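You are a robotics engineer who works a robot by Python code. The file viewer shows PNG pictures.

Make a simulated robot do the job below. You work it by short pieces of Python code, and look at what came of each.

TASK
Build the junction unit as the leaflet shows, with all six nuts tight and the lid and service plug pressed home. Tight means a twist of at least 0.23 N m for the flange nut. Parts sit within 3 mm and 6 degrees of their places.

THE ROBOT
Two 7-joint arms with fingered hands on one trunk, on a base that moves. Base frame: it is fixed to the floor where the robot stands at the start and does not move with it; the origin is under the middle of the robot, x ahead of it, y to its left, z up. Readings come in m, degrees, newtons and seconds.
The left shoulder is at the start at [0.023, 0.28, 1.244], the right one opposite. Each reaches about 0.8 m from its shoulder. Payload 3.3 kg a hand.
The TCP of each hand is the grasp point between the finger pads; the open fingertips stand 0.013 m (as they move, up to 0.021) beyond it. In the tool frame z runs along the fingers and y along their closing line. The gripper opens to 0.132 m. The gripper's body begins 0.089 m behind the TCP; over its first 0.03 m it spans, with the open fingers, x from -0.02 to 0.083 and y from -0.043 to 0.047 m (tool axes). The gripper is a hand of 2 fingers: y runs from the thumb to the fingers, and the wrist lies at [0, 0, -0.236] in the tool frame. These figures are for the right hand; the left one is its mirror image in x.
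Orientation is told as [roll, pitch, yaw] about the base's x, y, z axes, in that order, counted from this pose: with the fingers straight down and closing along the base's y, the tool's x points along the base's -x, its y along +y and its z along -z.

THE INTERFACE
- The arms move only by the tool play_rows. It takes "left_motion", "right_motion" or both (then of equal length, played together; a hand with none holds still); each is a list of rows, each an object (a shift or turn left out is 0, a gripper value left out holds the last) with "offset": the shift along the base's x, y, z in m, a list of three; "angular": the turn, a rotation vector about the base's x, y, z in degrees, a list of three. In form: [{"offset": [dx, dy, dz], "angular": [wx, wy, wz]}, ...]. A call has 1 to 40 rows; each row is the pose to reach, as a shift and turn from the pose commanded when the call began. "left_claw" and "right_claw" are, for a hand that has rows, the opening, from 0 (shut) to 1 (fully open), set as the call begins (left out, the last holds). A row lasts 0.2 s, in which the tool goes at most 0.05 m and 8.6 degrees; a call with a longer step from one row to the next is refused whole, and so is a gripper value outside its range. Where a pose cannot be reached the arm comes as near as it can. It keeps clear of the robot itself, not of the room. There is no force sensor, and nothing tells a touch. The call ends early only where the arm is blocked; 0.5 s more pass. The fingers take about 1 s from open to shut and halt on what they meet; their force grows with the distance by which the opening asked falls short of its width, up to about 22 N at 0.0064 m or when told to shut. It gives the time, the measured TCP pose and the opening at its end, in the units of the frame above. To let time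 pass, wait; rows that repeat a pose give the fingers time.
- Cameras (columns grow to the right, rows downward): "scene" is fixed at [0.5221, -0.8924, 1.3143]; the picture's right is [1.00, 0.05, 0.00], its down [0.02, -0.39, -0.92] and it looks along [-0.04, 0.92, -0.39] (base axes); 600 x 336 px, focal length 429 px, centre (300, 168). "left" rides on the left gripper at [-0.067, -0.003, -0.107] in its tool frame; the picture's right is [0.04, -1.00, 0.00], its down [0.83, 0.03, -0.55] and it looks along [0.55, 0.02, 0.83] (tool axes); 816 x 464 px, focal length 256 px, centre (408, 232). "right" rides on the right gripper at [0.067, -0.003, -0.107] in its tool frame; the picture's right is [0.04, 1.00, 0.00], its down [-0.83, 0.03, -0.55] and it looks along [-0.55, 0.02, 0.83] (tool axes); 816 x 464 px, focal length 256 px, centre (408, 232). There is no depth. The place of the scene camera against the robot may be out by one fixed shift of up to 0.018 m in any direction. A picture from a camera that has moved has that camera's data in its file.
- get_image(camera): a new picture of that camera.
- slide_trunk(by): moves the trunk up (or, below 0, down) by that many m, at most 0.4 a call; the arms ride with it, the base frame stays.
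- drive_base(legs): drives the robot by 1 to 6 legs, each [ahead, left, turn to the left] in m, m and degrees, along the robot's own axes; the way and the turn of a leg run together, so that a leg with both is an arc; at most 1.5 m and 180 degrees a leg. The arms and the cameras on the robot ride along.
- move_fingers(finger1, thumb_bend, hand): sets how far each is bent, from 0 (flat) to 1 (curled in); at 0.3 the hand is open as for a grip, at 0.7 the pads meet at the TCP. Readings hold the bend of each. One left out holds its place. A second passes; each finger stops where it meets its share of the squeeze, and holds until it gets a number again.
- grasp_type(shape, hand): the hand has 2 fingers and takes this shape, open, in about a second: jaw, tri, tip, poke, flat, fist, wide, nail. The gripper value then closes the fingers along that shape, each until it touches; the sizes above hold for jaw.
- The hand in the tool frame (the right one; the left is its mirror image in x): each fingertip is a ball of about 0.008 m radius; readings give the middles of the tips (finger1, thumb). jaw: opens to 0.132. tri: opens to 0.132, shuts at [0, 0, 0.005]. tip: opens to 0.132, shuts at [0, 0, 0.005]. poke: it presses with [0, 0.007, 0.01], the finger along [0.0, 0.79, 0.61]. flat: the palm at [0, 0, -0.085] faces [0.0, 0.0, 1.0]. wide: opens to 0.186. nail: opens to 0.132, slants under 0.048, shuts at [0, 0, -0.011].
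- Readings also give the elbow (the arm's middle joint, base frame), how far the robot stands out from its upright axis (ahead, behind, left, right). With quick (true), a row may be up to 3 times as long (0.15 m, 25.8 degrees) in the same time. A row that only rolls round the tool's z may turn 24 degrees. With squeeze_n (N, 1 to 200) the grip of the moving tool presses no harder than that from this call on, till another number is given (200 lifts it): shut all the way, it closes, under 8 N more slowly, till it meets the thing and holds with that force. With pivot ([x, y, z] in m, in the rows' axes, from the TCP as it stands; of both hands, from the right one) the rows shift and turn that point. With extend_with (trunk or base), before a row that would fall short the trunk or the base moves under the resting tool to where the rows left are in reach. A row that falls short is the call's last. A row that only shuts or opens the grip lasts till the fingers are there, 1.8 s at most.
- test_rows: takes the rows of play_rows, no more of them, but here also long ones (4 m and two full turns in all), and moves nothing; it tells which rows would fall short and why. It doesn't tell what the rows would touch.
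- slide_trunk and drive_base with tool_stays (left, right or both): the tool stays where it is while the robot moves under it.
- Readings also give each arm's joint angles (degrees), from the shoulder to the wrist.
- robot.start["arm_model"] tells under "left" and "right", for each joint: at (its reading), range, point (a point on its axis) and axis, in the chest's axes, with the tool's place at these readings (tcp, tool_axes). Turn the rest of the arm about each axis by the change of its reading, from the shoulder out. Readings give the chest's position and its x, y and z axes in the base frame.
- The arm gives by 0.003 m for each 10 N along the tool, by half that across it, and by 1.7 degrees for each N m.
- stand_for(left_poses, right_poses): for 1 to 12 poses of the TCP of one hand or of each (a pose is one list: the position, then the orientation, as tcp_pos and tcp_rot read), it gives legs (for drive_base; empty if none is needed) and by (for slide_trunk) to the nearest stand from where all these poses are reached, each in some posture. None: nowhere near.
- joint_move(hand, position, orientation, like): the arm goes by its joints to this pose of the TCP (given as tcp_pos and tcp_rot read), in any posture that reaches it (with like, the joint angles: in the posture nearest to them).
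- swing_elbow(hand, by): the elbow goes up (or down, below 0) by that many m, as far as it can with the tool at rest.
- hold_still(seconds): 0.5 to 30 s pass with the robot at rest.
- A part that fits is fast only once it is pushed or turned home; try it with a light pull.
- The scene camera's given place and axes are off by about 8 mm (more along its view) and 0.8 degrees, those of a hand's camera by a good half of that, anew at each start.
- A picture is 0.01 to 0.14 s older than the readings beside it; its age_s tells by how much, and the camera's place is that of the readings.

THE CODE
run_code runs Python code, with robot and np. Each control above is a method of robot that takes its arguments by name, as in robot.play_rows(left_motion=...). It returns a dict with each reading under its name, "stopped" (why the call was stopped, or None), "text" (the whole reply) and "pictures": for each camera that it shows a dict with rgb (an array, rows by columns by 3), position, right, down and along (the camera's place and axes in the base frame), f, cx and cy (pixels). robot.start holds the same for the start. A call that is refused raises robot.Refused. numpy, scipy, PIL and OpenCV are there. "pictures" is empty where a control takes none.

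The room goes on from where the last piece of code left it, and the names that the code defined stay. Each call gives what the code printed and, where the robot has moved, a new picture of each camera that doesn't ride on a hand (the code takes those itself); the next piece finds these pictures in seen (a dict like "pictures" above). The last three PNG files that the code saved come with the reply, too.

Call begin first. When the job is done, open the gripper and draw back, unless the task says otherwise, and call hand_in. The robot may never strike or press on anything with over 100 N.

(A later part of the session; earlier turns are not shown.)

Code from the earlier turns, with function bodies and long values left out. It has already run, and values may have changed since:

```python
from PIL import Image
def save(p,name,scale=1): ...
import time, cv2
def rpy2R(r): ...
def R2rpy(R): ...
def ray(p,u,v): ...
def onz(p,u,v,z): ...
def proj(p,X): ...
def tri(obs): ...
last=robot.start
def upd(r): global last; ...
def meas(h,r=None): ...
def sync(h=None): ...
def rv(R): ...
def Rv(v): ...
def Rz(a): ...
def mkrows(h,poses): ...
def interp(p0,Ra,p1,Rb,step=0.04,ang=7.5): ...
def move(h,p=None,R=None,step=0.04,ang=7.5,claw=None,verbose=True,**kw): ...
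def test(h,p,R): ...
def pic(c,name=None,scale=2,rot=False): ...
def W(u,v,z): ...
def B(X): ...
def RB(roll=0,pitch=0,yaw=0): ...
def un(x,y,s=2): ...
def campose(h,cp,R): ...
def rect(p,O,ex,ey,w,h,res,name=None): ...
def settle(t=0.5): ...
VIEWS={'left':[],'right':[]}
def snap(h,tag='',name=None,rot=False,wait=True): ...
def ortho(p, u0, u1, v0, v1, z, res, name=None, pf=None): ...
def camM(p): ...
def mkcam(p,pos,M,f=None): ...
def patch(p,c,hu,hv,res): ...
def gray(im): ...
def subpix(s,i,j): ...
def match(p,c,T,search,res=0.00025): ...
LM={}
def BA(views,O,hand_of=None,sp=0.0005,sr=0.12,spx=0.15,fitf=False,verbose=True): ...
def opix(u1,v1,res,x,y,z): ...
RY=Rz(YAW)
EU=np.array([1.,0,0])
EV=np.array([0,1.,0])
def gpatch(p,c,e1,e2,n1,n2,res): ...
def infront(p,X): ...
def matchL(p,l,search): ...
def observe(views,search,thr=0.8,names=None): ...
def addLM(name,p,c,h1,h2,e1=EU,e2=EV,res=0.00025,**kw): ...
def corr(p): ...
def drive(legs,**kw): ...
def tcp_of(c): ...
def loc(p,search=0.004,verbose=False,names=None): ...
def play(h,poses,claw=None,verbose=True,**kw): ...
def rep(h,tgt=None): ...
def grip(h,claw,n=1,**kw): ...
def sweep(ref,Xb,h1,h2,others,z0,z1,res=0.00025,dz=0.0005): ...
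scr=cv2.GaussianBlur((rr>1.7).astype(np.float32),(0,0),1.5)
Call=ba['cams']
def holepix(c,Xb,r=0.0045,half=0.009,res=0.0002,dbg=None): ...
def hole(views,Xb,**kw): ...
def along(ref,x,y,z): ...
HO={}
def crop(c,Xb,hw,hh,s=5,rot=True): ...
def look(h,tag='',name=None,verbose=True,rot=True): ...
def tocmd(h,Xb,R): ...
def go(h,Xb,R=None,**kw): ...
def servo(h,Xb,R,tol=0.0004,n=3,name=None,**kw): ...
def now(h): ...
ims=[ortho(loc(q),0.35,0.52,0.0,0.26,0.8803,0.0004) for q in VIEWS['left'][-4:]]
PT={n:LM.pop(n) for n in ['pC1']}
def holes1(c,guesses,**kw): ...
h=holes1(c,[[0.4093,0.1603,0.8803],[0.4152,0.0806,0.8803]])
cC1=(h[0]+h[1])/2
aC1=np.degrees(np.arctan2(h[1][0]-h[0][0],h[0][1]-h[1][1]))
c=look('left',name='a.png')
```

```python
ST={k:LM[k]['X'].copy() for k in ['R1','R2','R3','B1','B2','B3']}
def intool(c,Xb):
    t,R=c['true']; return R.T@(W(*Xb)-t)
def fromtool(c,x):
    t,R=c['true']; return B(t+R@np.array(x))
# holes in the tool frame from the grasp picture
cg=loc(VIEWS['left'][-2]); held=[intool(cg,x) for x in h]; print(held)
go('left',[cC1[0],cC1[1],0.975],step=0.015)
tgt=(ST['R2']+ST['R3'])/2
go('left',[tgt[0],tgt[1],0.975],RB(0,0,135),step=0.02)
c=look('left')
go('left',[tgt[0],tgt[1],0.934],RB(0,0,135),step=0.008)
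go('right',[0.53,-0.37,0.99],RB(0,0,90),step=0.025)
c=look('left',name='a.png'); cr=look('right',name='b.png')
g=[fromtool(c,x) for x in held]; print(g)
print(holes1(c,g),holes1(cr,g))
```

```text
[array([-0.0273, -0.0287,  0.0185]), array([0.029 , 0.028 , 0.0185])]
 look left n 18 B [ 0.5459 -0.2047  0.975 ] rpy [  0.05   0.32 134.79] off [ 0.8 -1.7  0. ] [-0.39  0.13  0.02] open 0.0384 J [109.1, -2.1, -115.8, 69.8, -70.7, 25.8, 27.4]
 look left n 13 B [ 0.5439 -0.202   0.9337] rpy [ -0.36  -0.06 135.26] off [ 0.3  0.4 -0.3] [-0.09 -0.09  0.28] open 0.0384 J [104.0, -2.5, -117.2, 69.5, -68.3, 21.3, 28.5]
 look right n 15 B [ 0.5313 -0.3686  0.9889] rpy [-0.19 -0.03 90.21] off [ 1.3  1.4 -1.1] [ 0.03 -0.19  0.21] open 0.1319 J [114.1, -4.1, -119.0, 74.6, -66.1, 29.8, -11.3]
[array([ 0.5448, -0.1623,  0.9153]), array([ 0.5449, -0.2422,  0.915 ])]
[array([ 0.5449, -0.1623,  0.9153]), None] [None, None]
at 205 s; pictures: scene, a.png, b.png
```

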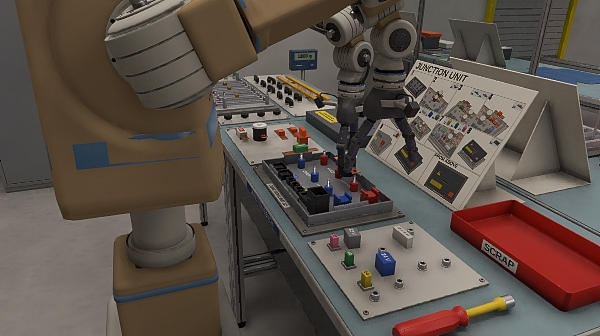

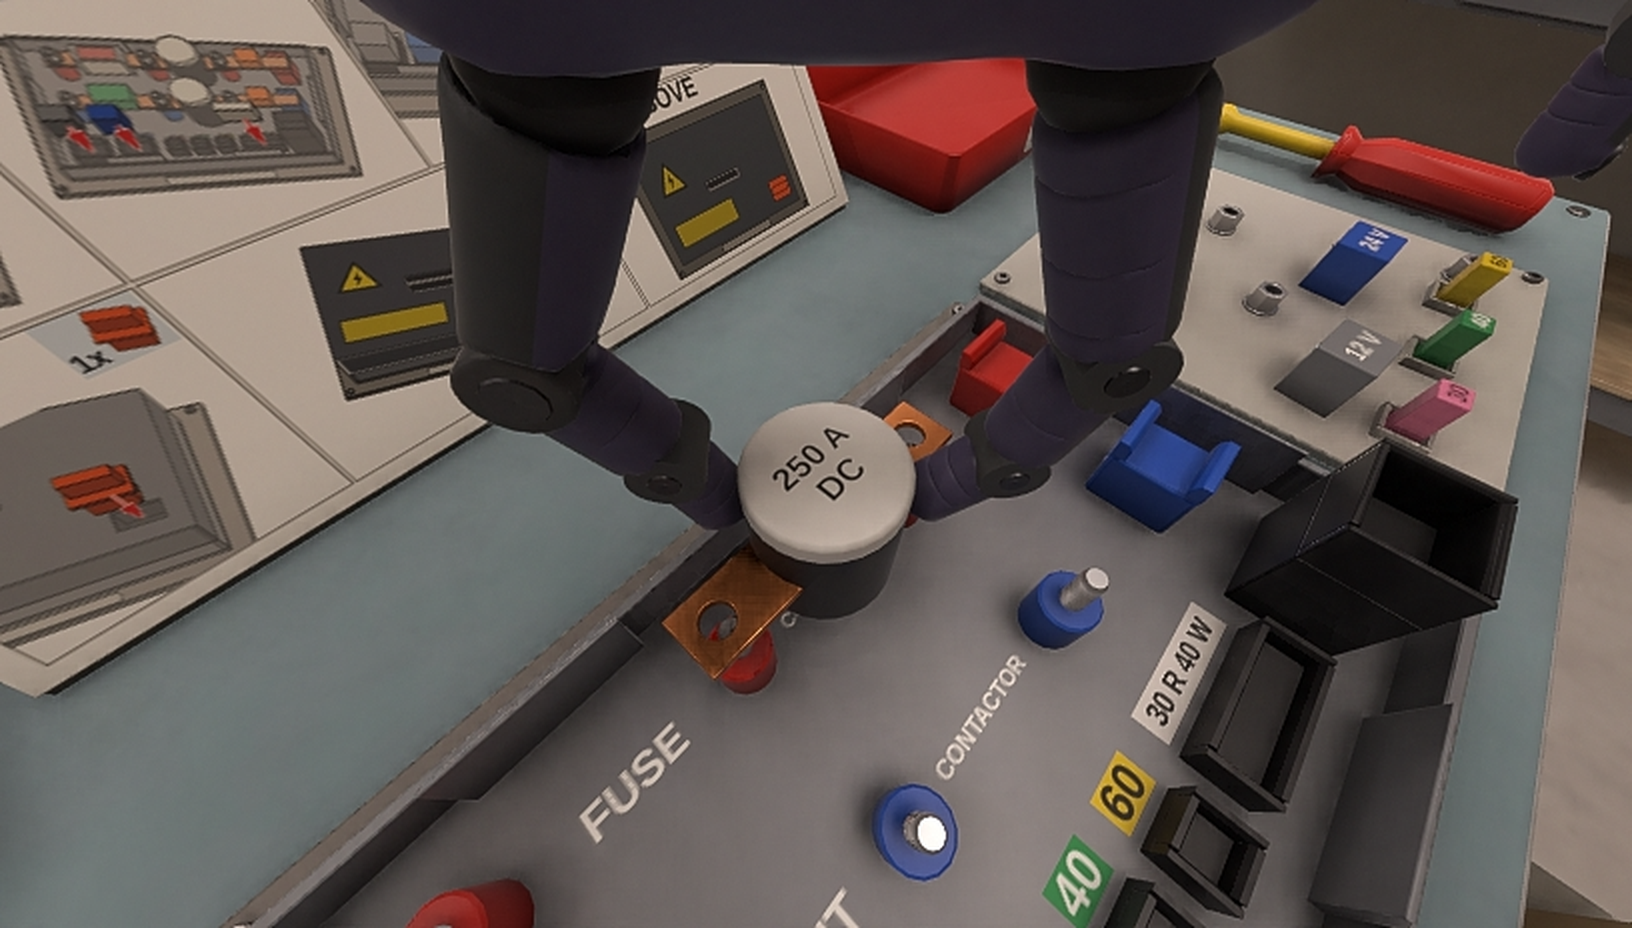

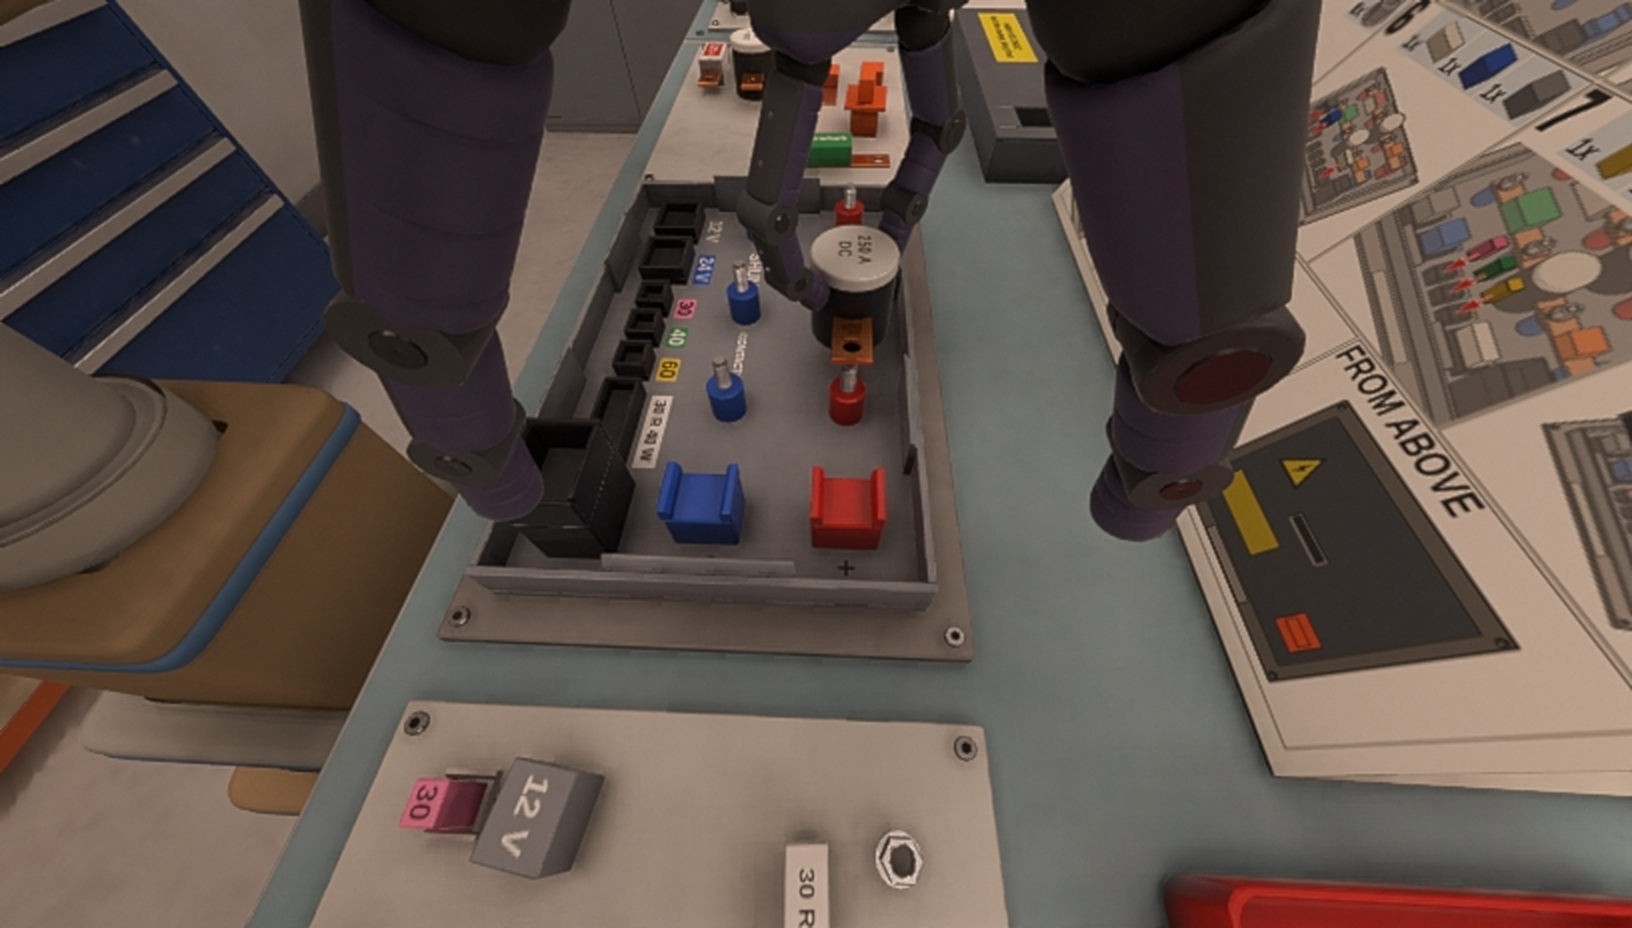

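```python
def circ(Xb,r,n=40,e1=EU,e2=EV):
    a=np.linspace(0,2*np.pi,n+1)[:,None]; return np.array(Xb)+r*(np.cos(a)*e1+np.sin(a)*e2)
def over(c,Xb,hw,hh,s,curves,rot=True):
    w=proj(c,W(*Xb)); im=crop(c,Xb,hw,hh,s,rot=False).copy()
    for cv_,col in curves:
        uv=(proj(c,np.array(cv_)@RY.T)-w+[hw,hh])*s
        cv2.polylines(im,[np.round(uv*16).astype(np.int32)],False,col,1,cv2.LINE_AA,4)
    return im[::-1,::-1].copy() if rot else im
G=(0,255,0);Y=(255,255,0);Cy=(0,255,255);Mg=(255,0,255)
def fitpose(held,tg,R):
    # yaw+shift so that tool points 'held' land on bench points tg
    P=np.array([B(R@x) for x in held]); T=np.array(tg,float)
    a=P-P.mean(0); b=T-T.mean(0)
    ang=np.degrees(np.arctan2((a[:,0]*b[:,1]-a[:,1]*b[:,0]).sum(),(a[:,:2]*b[:,:2]).sum()))
    R2=Rz(ang)@R; P=np.array([B(R2@x) for x in held])
    return T.mean(0)-P.mean(0),R2
def up(X,z): return np.array([X[0],X[1],z])
X,R=fitpose(held,[up(ST['R2'],0.910),up(ST['R3'],0.910)],RB(0,0,135)); print(X,R2rpy(RY.T@R))
c=servo('left',X,R,step=0.004); cr=look('right')
def showholes(c,cr,held,name='a.png'):
    g=[fromtool(c,x) for x in held]; print('pred',g)
    cv_=[(circ(x+[0,0,0.0015],0.0047),G) for x in g]+[(circ(s,0.003),Cy) for s in ST.values()]
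    m=np.mean(g,0)
    ims=[over(c,m,100,90,5,cv_)]
    if cr is not None: ims.append(over(cr,m,62.5,56.25,8,cv_))
    Image.fromarray(np.hstack(ims)).save(name)
showholes(c,cr,held)
```

```text
[ 0.5436 -0.2037  0.9285] [  0.       0.     135.1809]
 look left n 11 B [ 0.5434 -0.2047  0.9285] rpy [  0.14   0.11 135.27] off [ 0.1 -0.5 -0.3] [-0.26 -0.07  0.36] open 0.0384 J [103.2, -2.6, -117.2, 69.0, -67.8, 21.1, 28.4]
 look left n 11 B [ 0.5432 -0.2041  0.9293] rpy [  0.19   0.06 134.77] off [-0.3 -0.9  0.5] [-0.44  0.03 -0.05] open 0.0384 J [103.4, -2.5, -117.3, 69.1, -67.8, 21.3, 27.9]
 look left n 11 B [ 0.5436 -0.2039  0.9276] rpy [ -0.21  -0.17 135.26] off [-0.2 -1.1 -0.4] [-0.17  0.    0.03] open 0.0384 J [103.2, -3.0, -117.5, 68.6, -68.0, 21.1, 28.3]
 look right n 15 B [ 0.5313 -0.3687  0.9889] rpy [-0.19 -0.03 90.21] off [ 1.3  1.3 -1.1] [ 0.03 -0.19  0.21] open 0.1319 J [114.1, -4.1, -119.0, 74.6, -66.1, 29.8, -11.3]
pred [array([ 0.5444, -0.1642,  0.9093]), array([ 0.5445, -0.2441,  0.909 ])]
at 209 s; pictures: scene, a.png
```

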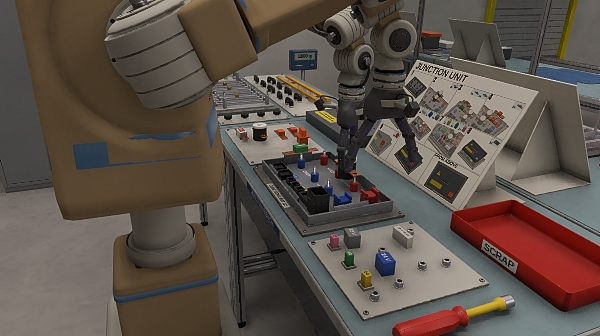

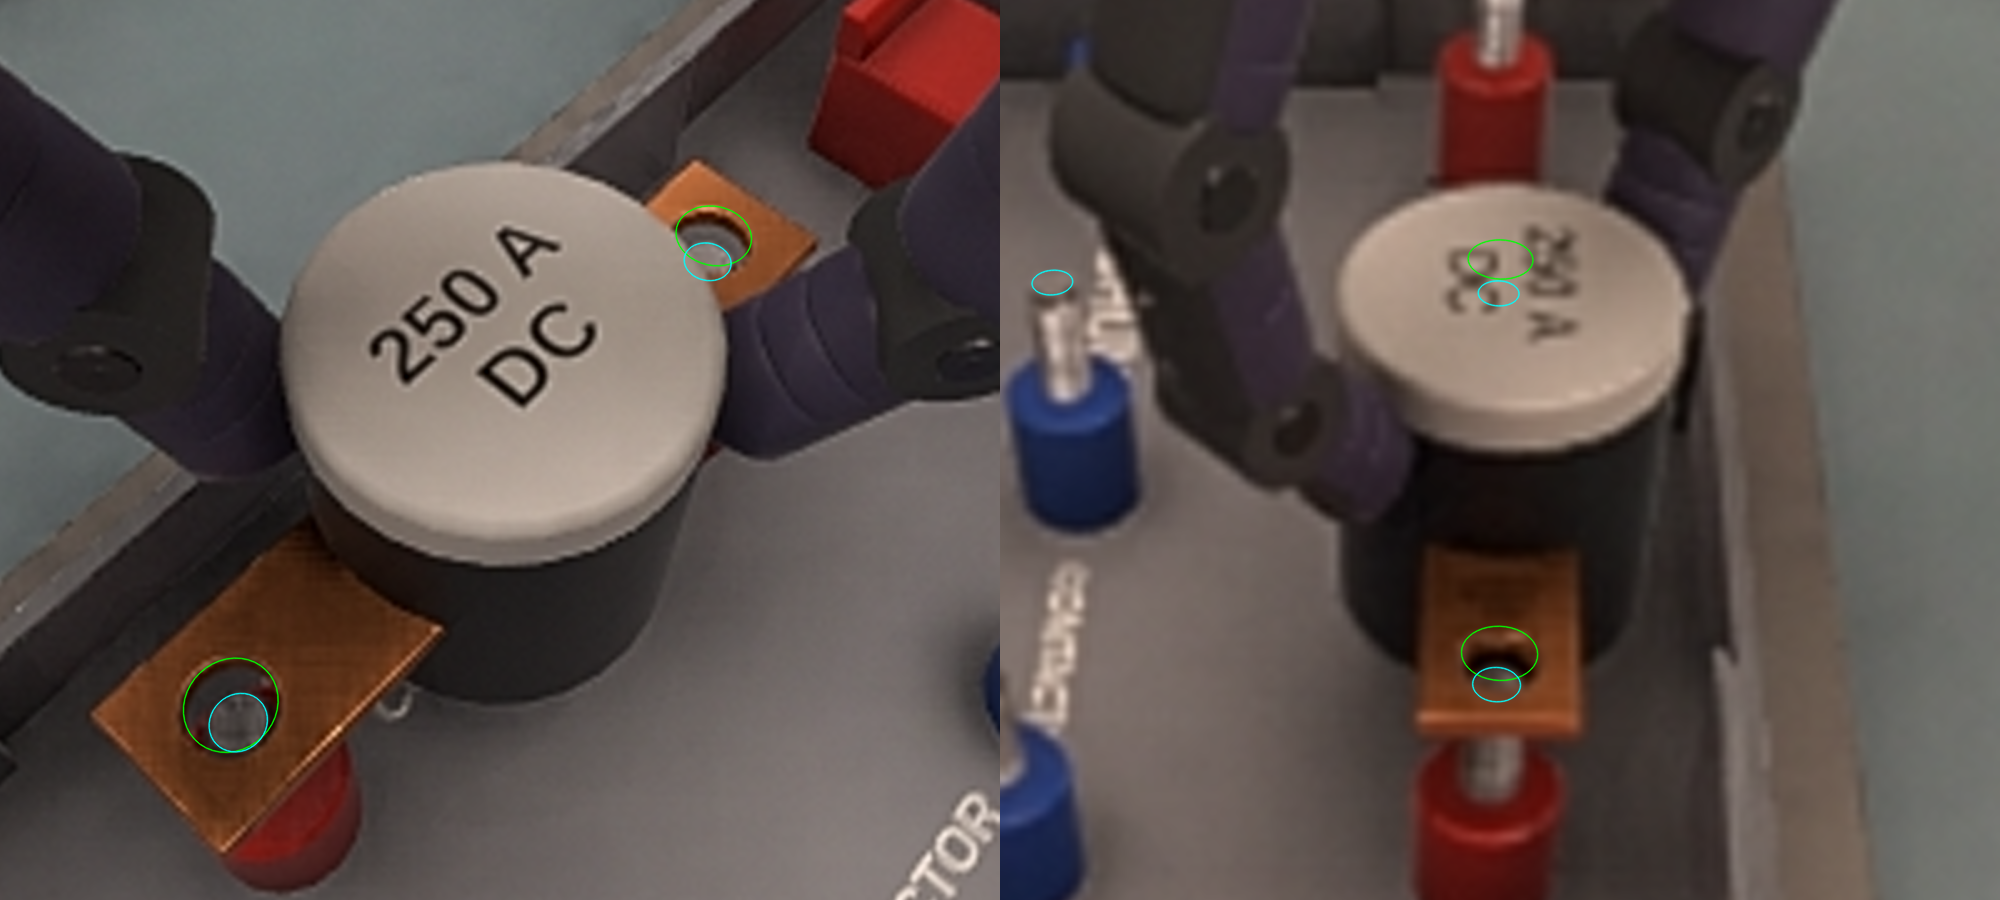

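```python
go('left',up(X,0.917),R,step=0.003); c=look('left'); print(holes1(c,[fromtool(c,x) for x in held]))
go('left',up(X,0.9072),R,step=0.003); c=look('left'); cr=look('right'); showholes(c,cr,held)
```

```text
look left n 10 B [ 0.5434 -0.2042  0.9176] rpy [ -0.22  -0.18 135.26] off [-0.4 -1.5  0.2] [ 0.11 -0.03  0.1 ] open 0.0384 J [101.9, -3.2, -118.0, 68.1, -67.3, 20.3, 28.2]
[array([ 0.5449, -0.1641,  0.8992]), None]
 look left n 11 B [ 0.5436 -0.2026  0.9073] rpy [  0.29   0.   135.26] off [-0.3 -0.4  0.3] [-0.1   0.18  0.18] open 0.0385 J [100.5, -2.8, -118.4, 67.5, -66.2, 19.7, 27.6]
 look right n 15 B [ 0.5312 -0.3688  0.9889] rpy [-0.19 -0.03 90.21] off [ 1.2  1.2 -1.1] [ 0.04 -0.19  0.21] open 0.1319 J [114.0, -4.2, -119.0, 74.5, -66.1, 29.9, -11.4]
pred [array([ 0.5444, -0.163 ,  0.8886]), array([ 0.5445, -0.243 ,  0.889 ])]
at 213 s; pictures: scene, a.png
```

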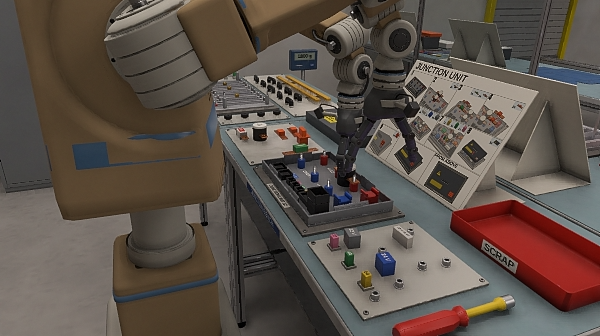

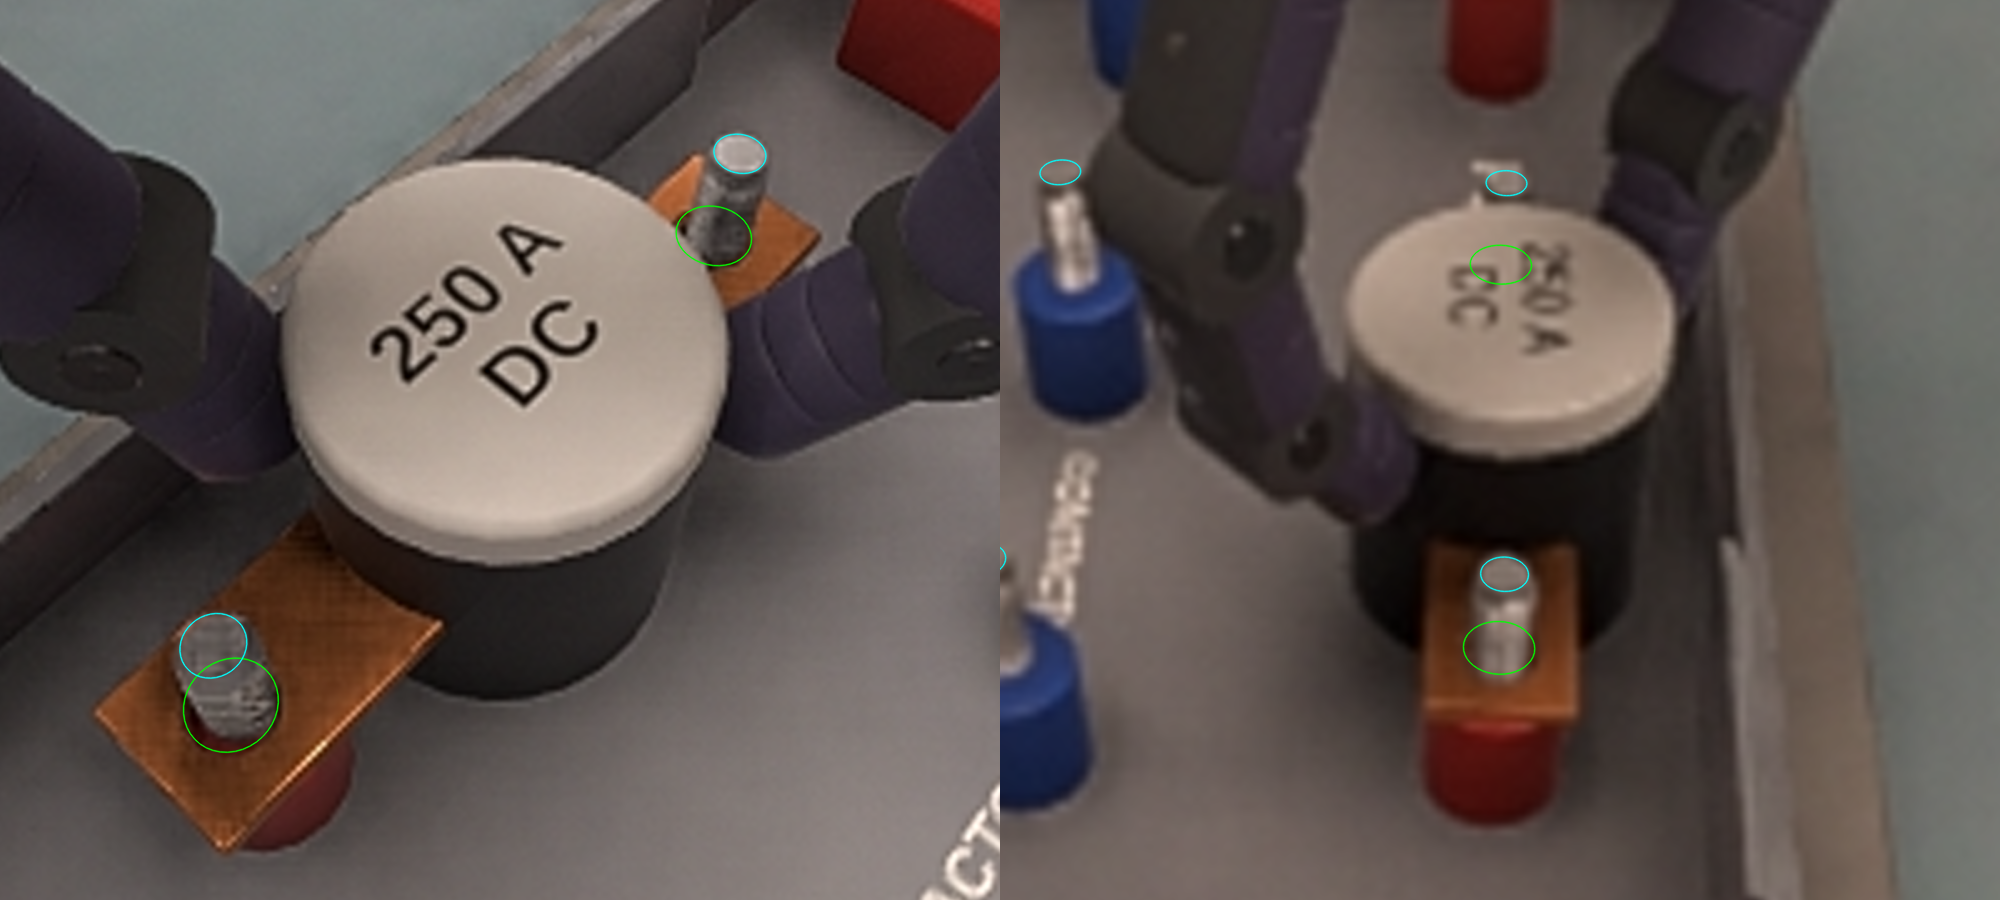

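```python
go('left',up(X,0.9065),R,step=0.003); c=look('left')
grip('left',0.40); settle()
go('left',up(X,0.975),R,step=0.01); c=look('left',name='a.png'); cr=look('right')
s,cc=sweep(c,[0.5444,-0.204,0.9144],0.01,0.013,[cr],0.905,0.925,dz=0.00025); print(s,cc)
cv_=[(circ(up(ST['B3'],z),0.009),col) for z,col in [(0.887,G),(0.865,Y),(0.905,Cy)]]
Image.fromarray(np.hstack([over(cr,[0.51,-0.24,0.89],80,60,8,cv_)])).save('b.png')
```

```text
look left n 11 B [ 0.5437 -0.2029  0.9072] rpy [  0.25   0.02 135.27] off [-0.2  0.4  1. ] [-0.29  0.34  0.26] open 0.0384 J [100.4, -2.9, -118.4, 67.4, -66.3, 19.6, 27.7]
 look left n 19 B [ 0.5444 -0.2055  0.9734] rpy [ -0.13  -0.16 135.2 ] off [ 0.7 -1.4 -0.6] [-0.08  0.36  0.28] open 0.0534 J [108.7, -3.1, -116.6, 69.3, -70.4, 26.0, 28.2]
 look right n 16 B [ 0.5312 -0.3688  0.989 ] rpy [-0.19 -0.04 90.2 ] off [ 1.2  1.2 -1. ] [ 0.04 -0.19  0.2 ] open 0.1319 J [113.6, -4.2, -119.1, 74.5, -65.8, 29.5, -11.3]
0.36515117 [ 0.5442 -0.2038  0.9152]
at 219 s; pictures: scene, a.png, b.png
```

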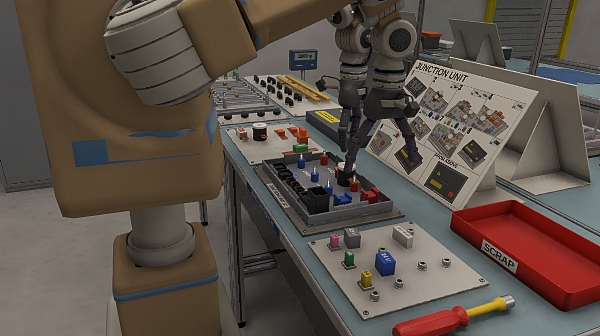

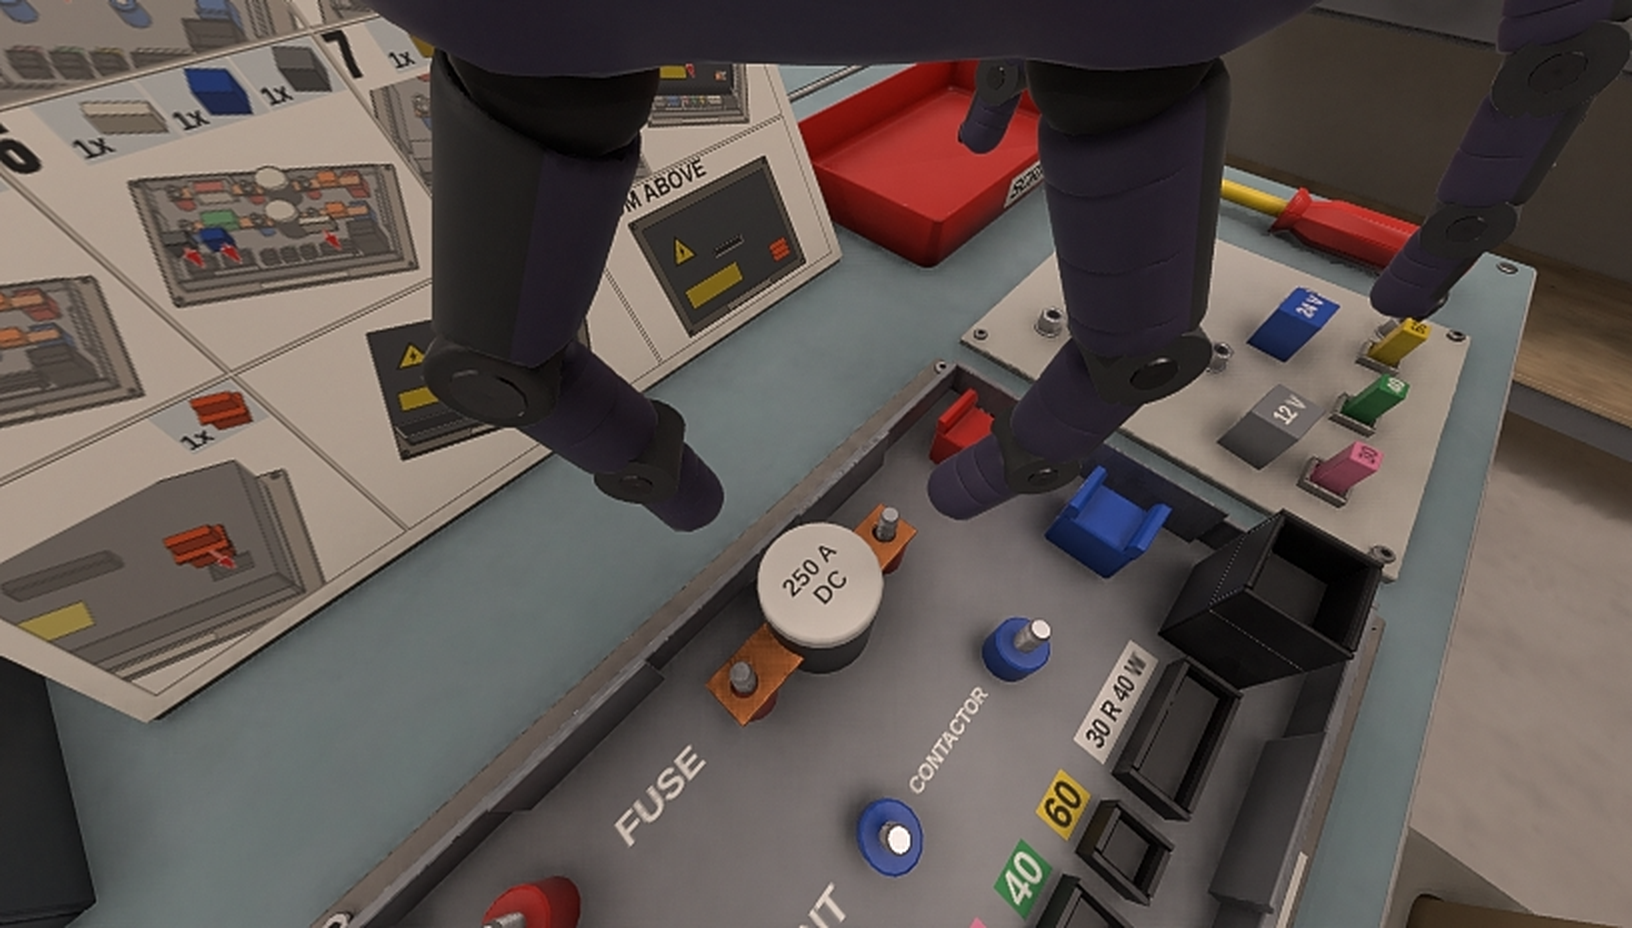

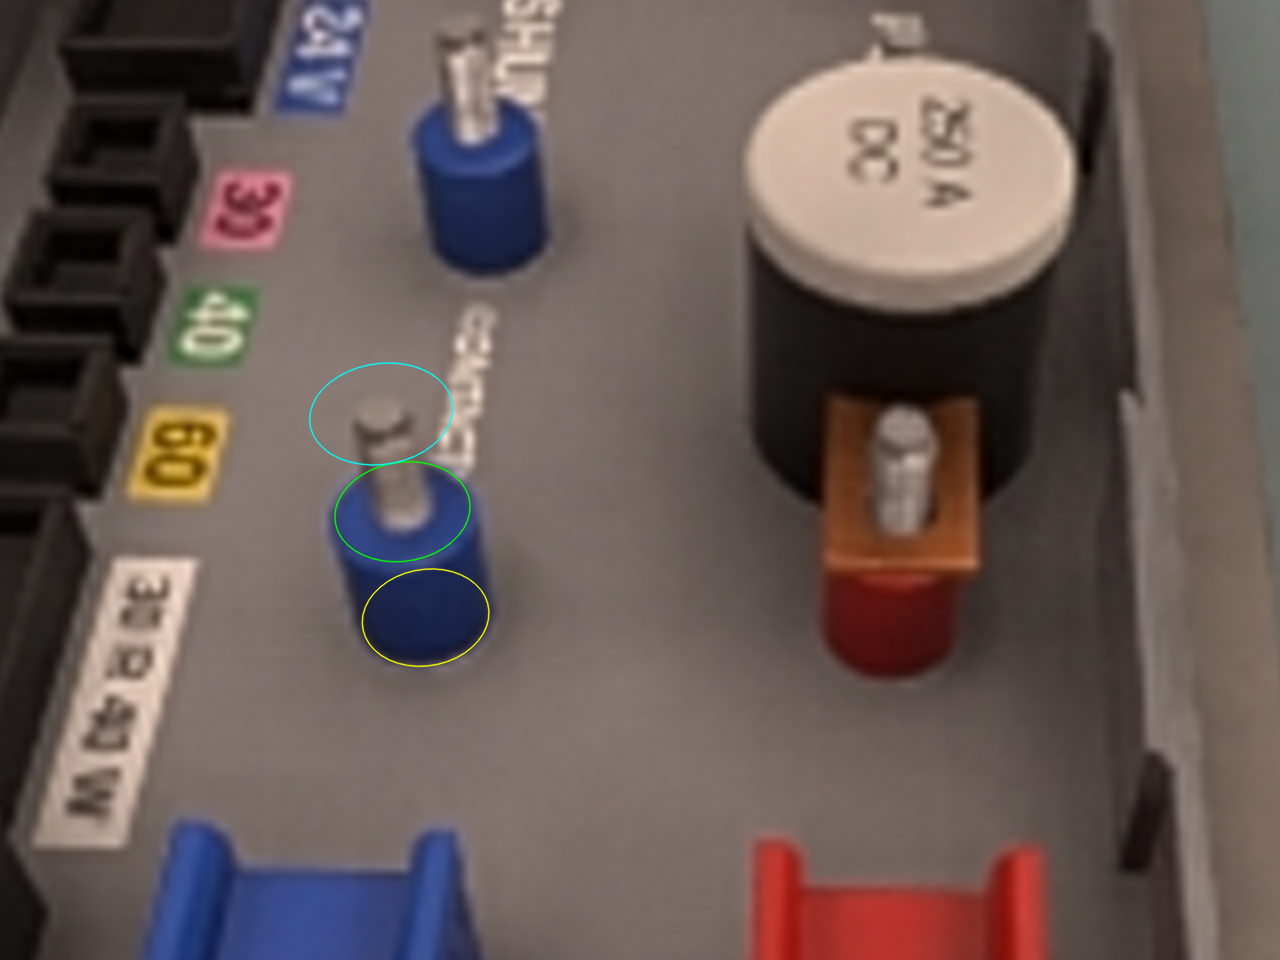

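```python
LM.pop('CON1',None)
go('right',[0.50,-0.42,1.0],RB(0,0,90),step=0.025)
cC=(HO['C2a']+HO['C2b'])/2
def ang(a,b): return np.degrees(np.arctan2(b[0]-a[0],a[1]-b[1]))   # a is the +v end
aC=ang(HO['C2a'],HO['C2b']); print(cC,aC)
go('left',up(cC,0.99),RB(0,0,45+aC),step=0.03,claw=0.46)
c=look('left')
c=servo('left',up(cC,0.93),RB(0,0,45+aC),step=0.01,n=1,name='a.png')
h=holes1(c,[HO['C2a'],HO['C2b']]); print(h)
```

```text
[0.4465 0.2007 0.8802] 2.248106698052159
 look left n 8 B [0.4457 0.2014 0.9911] rpy [ 0.13 -0.21 47.08] off [-0.1 -0.7  0.5] [0.17 0.31 0.11] open 0.0601 J [136.3, 63.1, -142.8, 99.5, -76.3, 16.5, -103.3]
 look left n 5 B [0.447  0.2011 0.9289] rpy [-0.27 -0.17 47.13] off [ 0.5 -0.3 -0.6] [ 0.11  0.01 -0.  ] open 0.0601 J [119.6, 66.4, -133.3, 97.6, -71.7, 8.6, -104.3]
[array([0.4449, 0.2408, 0.8801]), array([0.4481, 0.1607, 0.8803])]
at 226 s; pictures: scene, a.png
```

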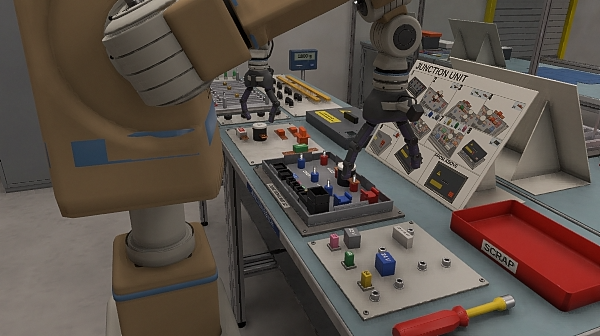

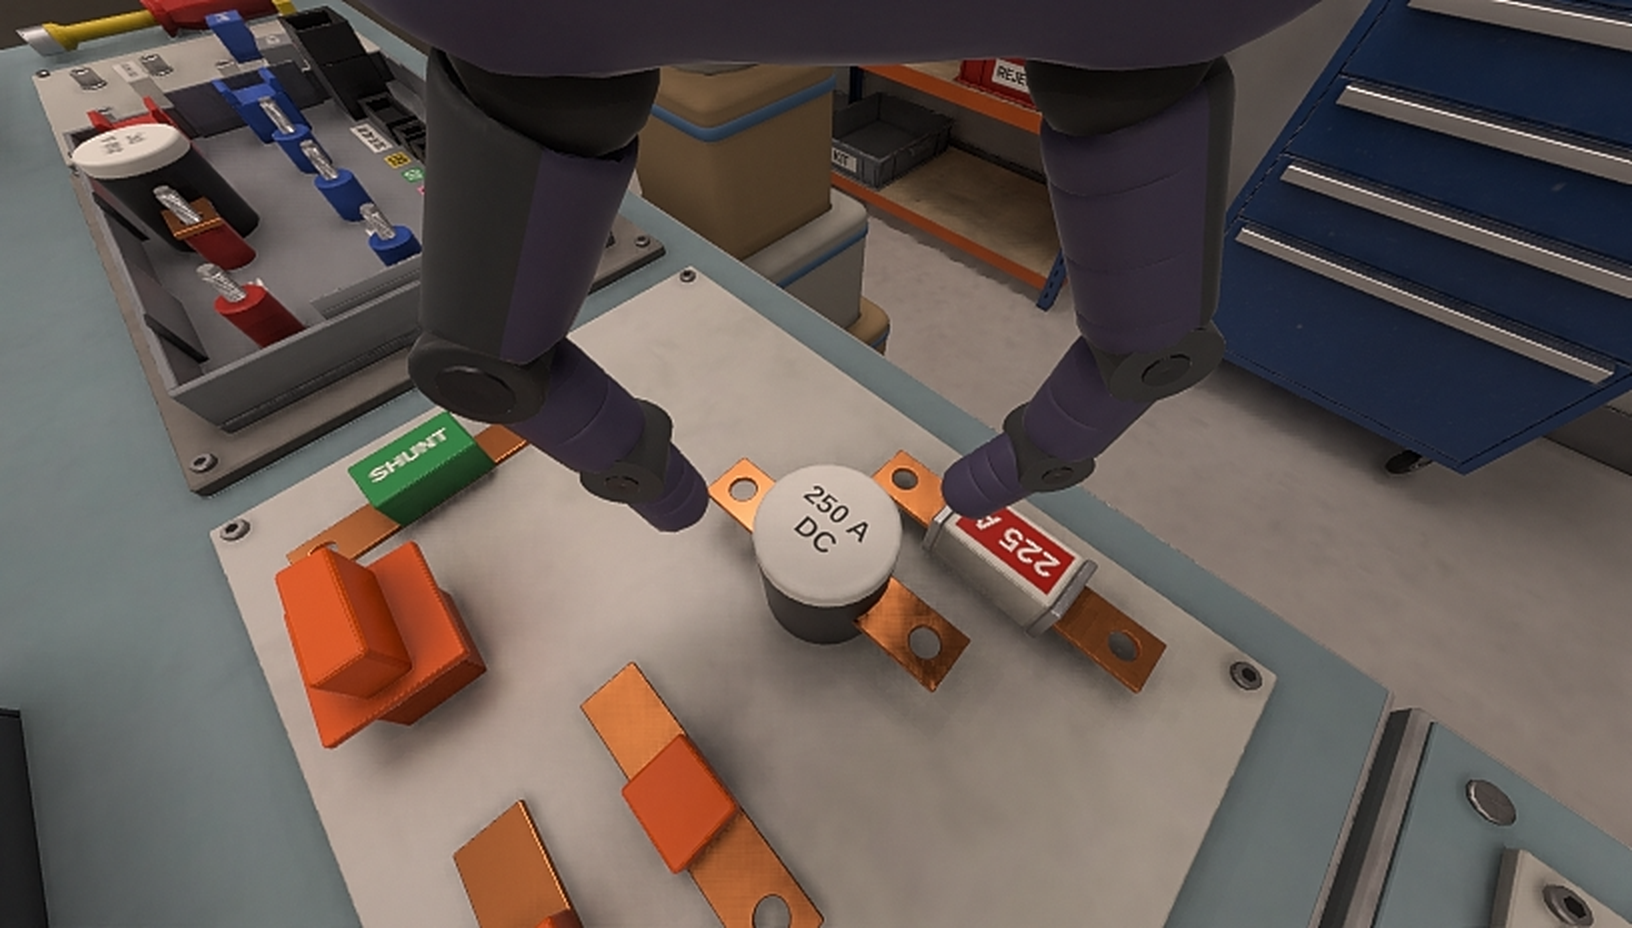

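```python
x=B(onz(c,*un(1245,675),0.8601)); print(x)
LM['S11']=dict(X=np.array([0.3714,x[1],0.8601]),T=scr,thr=0.9,rough=True); LM['S12']=dict(X=np.array([0.5935,x[1],0.8601]),T=scr,thr=0.9,rough=True)
for n_ in ['S11','S12']:
    obs=[]
    for q in Call+[c]:
        uv,s=matchL(q,LM[n_],0.003)
        if uv is not None and s>0.9: obs.append((q,*uv))
    X,e=tri(obs); print(n_,B(X),len(obs),np.abs(e).max()); LM[n_]['X']=B(X)
PT['pC2']=LM.pop('pC2')
go('left',up(cC,0.900),RB(0,0,45+aC),step=0.006)
c=look('left')
r=grip('left',0,squeeze_n=16); print(last['left_opening'],last['left_fingertips'])
cg=look('left'); h2=holes1(cg,h); print(h2)
held=[intool(cg,a if a is not None else b) for a,b in zip(h2,h)]; print(held)
go('left',up(cC,0.975),step=0.008)
tgt=(ST['B2']+ST['B3'])/2
go('left',up(tgt,0.975),RB(0,0,225),step=0.02)
c=look('left')
X,R=fitpose(held,[up(ST['B3'],0.911),up(ST['B2'],0.911)],RB(0,0,225)); print(X,R2rpy(RY.T@R))
c=servo('left',X,R,step=0.008,tol=0.0006); cr=look('right'); showholes(c,cr,held)
```

```text
[0.3725 0.3214 0.8601]
Traceback (most recent call last):
  File "code35", line 9, in <module>
    X,e=tri(obs); print(n_,B(X),len(obs),np.abs(e).max()); LM[n_]['X']=B(X)
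        ~~~^^^^^
  File "code2", line 22, in tri
    X=np.linalg.solve(A,b)
numpy.linalg.LinAlgError: Singular matrix
at 226 s; pictures: none, as the robot has not moved
```

```python
for n_ in ['S11','S12']:
    obs=[]
    for q in Call+[c]:
        uv,s=matchL(q,LM[n_],0.004)
        if uv is not None and s>0.85: obs.append((q,*uv))
    if len(obs)>=2:
        X,e=tri(obs); print(n_,B(X),len(obs),np.abs(e).max()); LM[n_]['X']=B(X)
    else: print(n_,len(obs)); LM.pop(n_)
PT['pC2']=LM.pop('pC2')
go('left',up(cC,0.900),RB(0,0,45+aC),step=0.006)
c=look('left')
r=grip('left',0,squeeze_n=16); print(last['left_opening'],last['left_fingertips'])
cg=look('left'); h2=holes1(cg,h); print(h2)
held=[intool(cg,a if a is not None else b) for a,b in zip(h2,h)]; print(held)
go('left',up(cC,0.975),step=0.008)
tgt=(ST['B2']+ST['B3'])/2
go('left',up(tgt,0.975),RB(0,0,225),step=0.02)
c=look('left')
X,R=fitpose(held,[up(ST['B3'],0.911),up(ST['B2'],0.911)],RB(0,0,225)); print(X,R2rpy(RY.T@R))
c=servo('left',X,R,step=0.008,tol=0.0006); cr=look('right'); showholes(c,cr,held)
```

```text
S11 [0.3714 0.3222 0.8602] 3 0.1
S12 [0.5936 0.3222 0.8601] 7 0.2
 look left n 1 B [0.4464 0.2011 0.8998] rpy [-0.08  0.03 47.05] off [ 0.4  0.1 -0.8] [ 0.03 -0.03 -0.2 ] open 0.0601 J [114.5, 66.3, -132.6, 96.2, -68.1, 6.9, -104.8]
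0.0397 [[-0.0004, 0.0261, 0.0042], [-0.0002, -0.0267, 0.0033]]
 look left n 1 B [0.4465 0.201  0.8994] rpy [-0.06  0.04 47.05] off [ 0.4  0.  -1.3] [ 0.04 -0.01 -0.2 ] open 0.0398 J [114.4, 66.2, -132.6, 96.3, -68.1, 6.9, -104.7]
[array([0.445 , 0.2405, 0.8801]), None]
[array([-0.028 ,  0.028 ,  0.0192]), array([ 0.0284, -0.0286,  0.0192])]
 look left n 16 B [ 0.4787 -0.2043  0.9772] rpy [   0.19   -0.3  -134.83] off [ 0.8 -0.2  1. ] [-0.3   0.06 -0.03] open 0.0397 J [111.0, 4.7, -109.4, 94.0, -70.6, 18.6, 134.6]
[ 0.4785 -0.2044  0.9302] [   0.        0.     -135.1205]
 look left n 12 B [ 0.4787 -0.2053  0.9298] rpy [  -0.04    0.15 -134.84] off [ 1.1 -1.2  0.6] [-0.17 -0.02  0.25] open 0.0397 J [105.6, 2.9, -113.4, 92.3, -67.0, 13.5, 134.6]
 look left n 12 B [ 0.4778 -0.2039  0.9293] rpy [  -0.09    0.12 -135.34] off [ 0.4 -0.7 -0.3] [-0.03 -0.04  0.02] open 0.0397 J [105.6, 3.1, -113.4, 92.7, -66.9, 13.4, 134.2]
 look left n 12 B [ 0.4791 -0.2042  0.9301] rpy [  -0.09    0.12 -135.35] off [ 1.1 -0.5 -0.4] [ 0.12 -0.06 -0.21] open 0.0397 J [105.7, 3.0, -113.4, 92.3, -67.0, 13.6, 134.0]
 look right n 14 B [ 0.4997 -0.4215  0.9997] rpy [ 0.18 -0.17 89.7 ] off [ 0.9 -0.3 -1.3] [ 0.21 -0.02 -0.09] open 0.1319 J [118.2, 8.6, -117.3, 93.9, -65.2, 25.4, -5.6]
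pred [array([ 0.4789, -0.2438,  0.9108]), array([ 0.4792, -0.1639,  0.9111])]
at 244 s; pictures: scene, a.png
```

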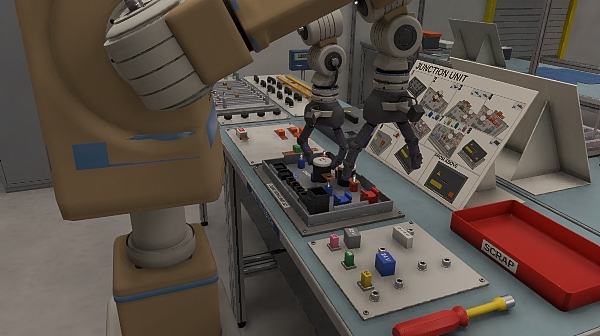

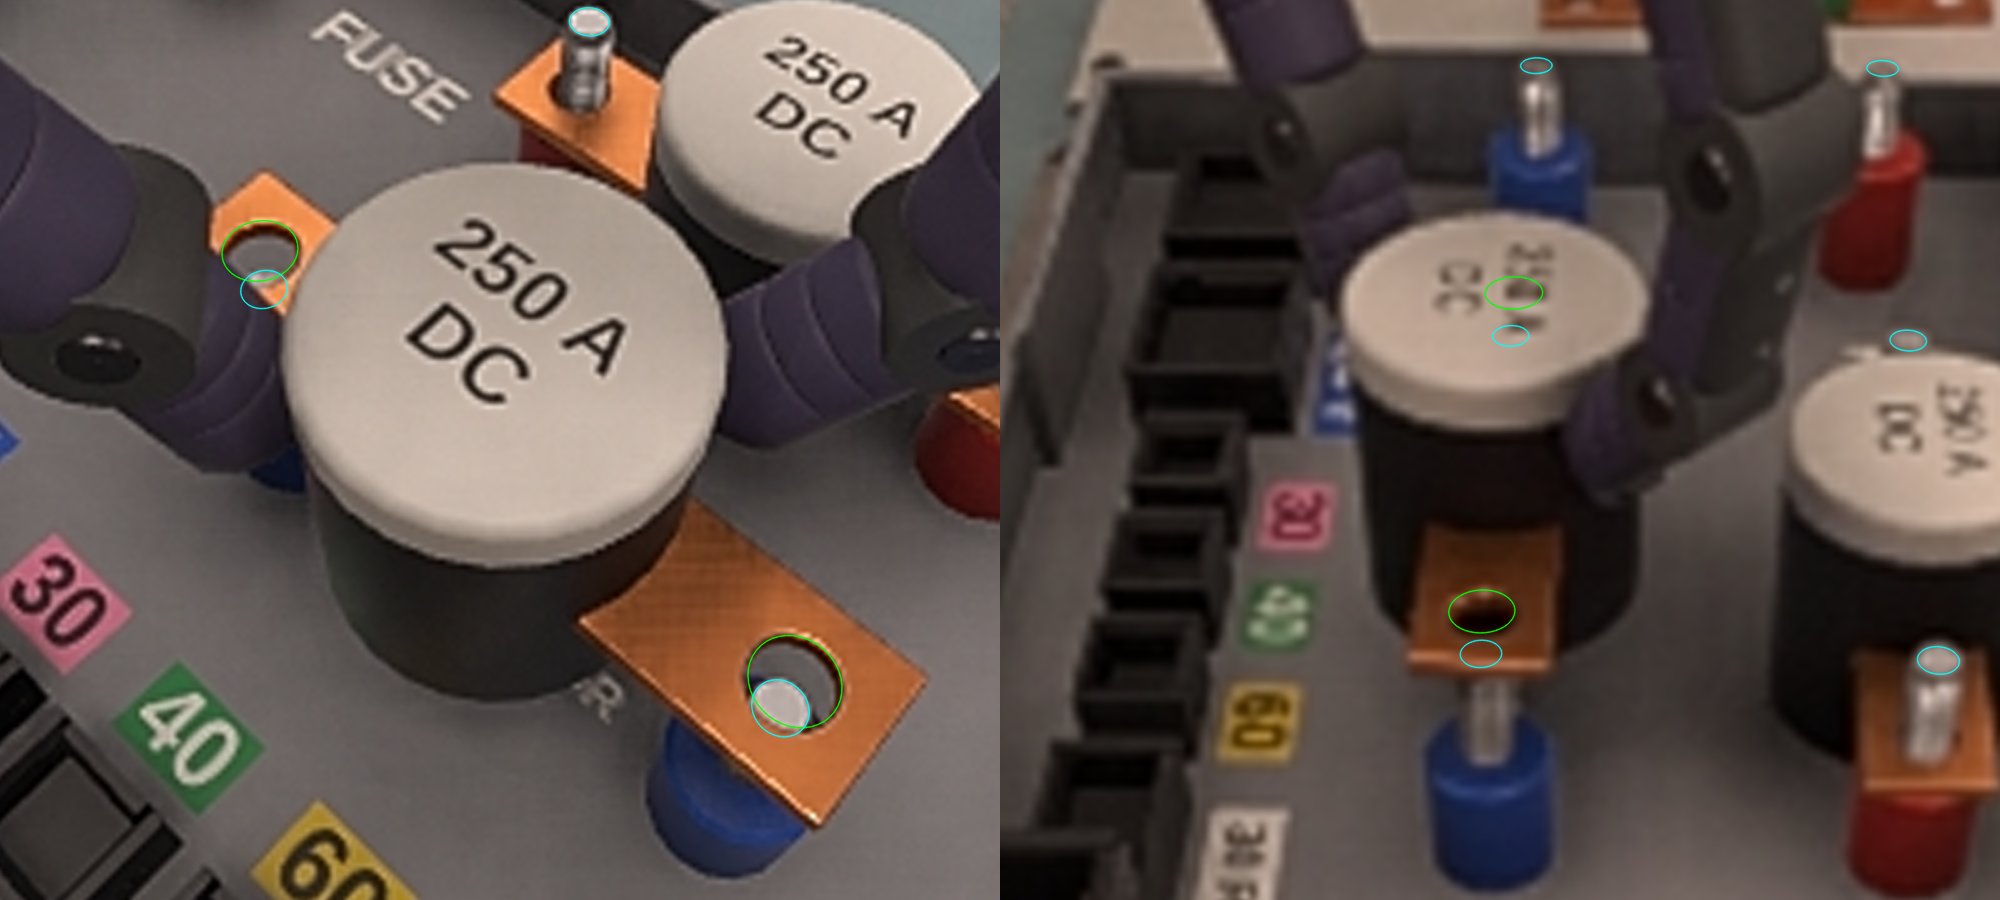

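```python
go('left',up(X,0.918),R,step=0.003); c=look('left')
go('left',up(X,0.9075),R,step=0.003); c=look('left'); cr=look('right'); showholes(c,cr,held,'b.png')
z=fromtool(c,np.mean(held,0))[2]; print(z)
if z<0.8895:
    grip('left',0.39); settle()
    go('left',up(X,0.975),R,step=0.01); c=look('left',name='a.png')
```

```text
look left n 11 B [ 0.4783 -0.2045  0.9185] rpy [  -0.14    0.09 -134.86] off [ 0.9 -0.6  0.1] [ 0.28 -0.03  0.05] open 0.0397 J [104.1, 2.7, -114.0, 91.7, -66.4, 12.3, 134.2]
 look left n 9 B [ 0.4774 -0.2052  0.9082] rpy [   0.45   -0.24 -134.86] off [-0.2 -1.4  0.8] [-0.2  -0.17  0.32] open 0.0398 J [102.6, 3.2, -114.4, 91.9, -65.4, 10.5, 134.1]
 look right n 15 B [ 0.4996 -0.4216  0.9997] rpy [ 0.18 -0.18 89.71] off [ 0.9 -0.4 -1.4] [ 0.22 -0.01 -0.09] open 0.1319 J [118.2, 8.6, -117.3, 93.8, -65.1, 25.4, -5.7]
pred [array([ 0.4775, -0.2449,  0.8893]), array([ 0.4772, -0.165 ,  0.8887])]
0.8890342988005572
 look left n 17 B [ 0.4783 -0.2038  0.974 ] rpy [  -0.19   -0.01 -135.36] off [-0.3 -0.8 -0.2] [-0.07 -0.04  0.08] open 0.0521 J [111.0, 4.1, -110.2, 93.7, -70.1, 18.8, 134.3]
at 252 s; pictures: scene, b.png, a.png
```

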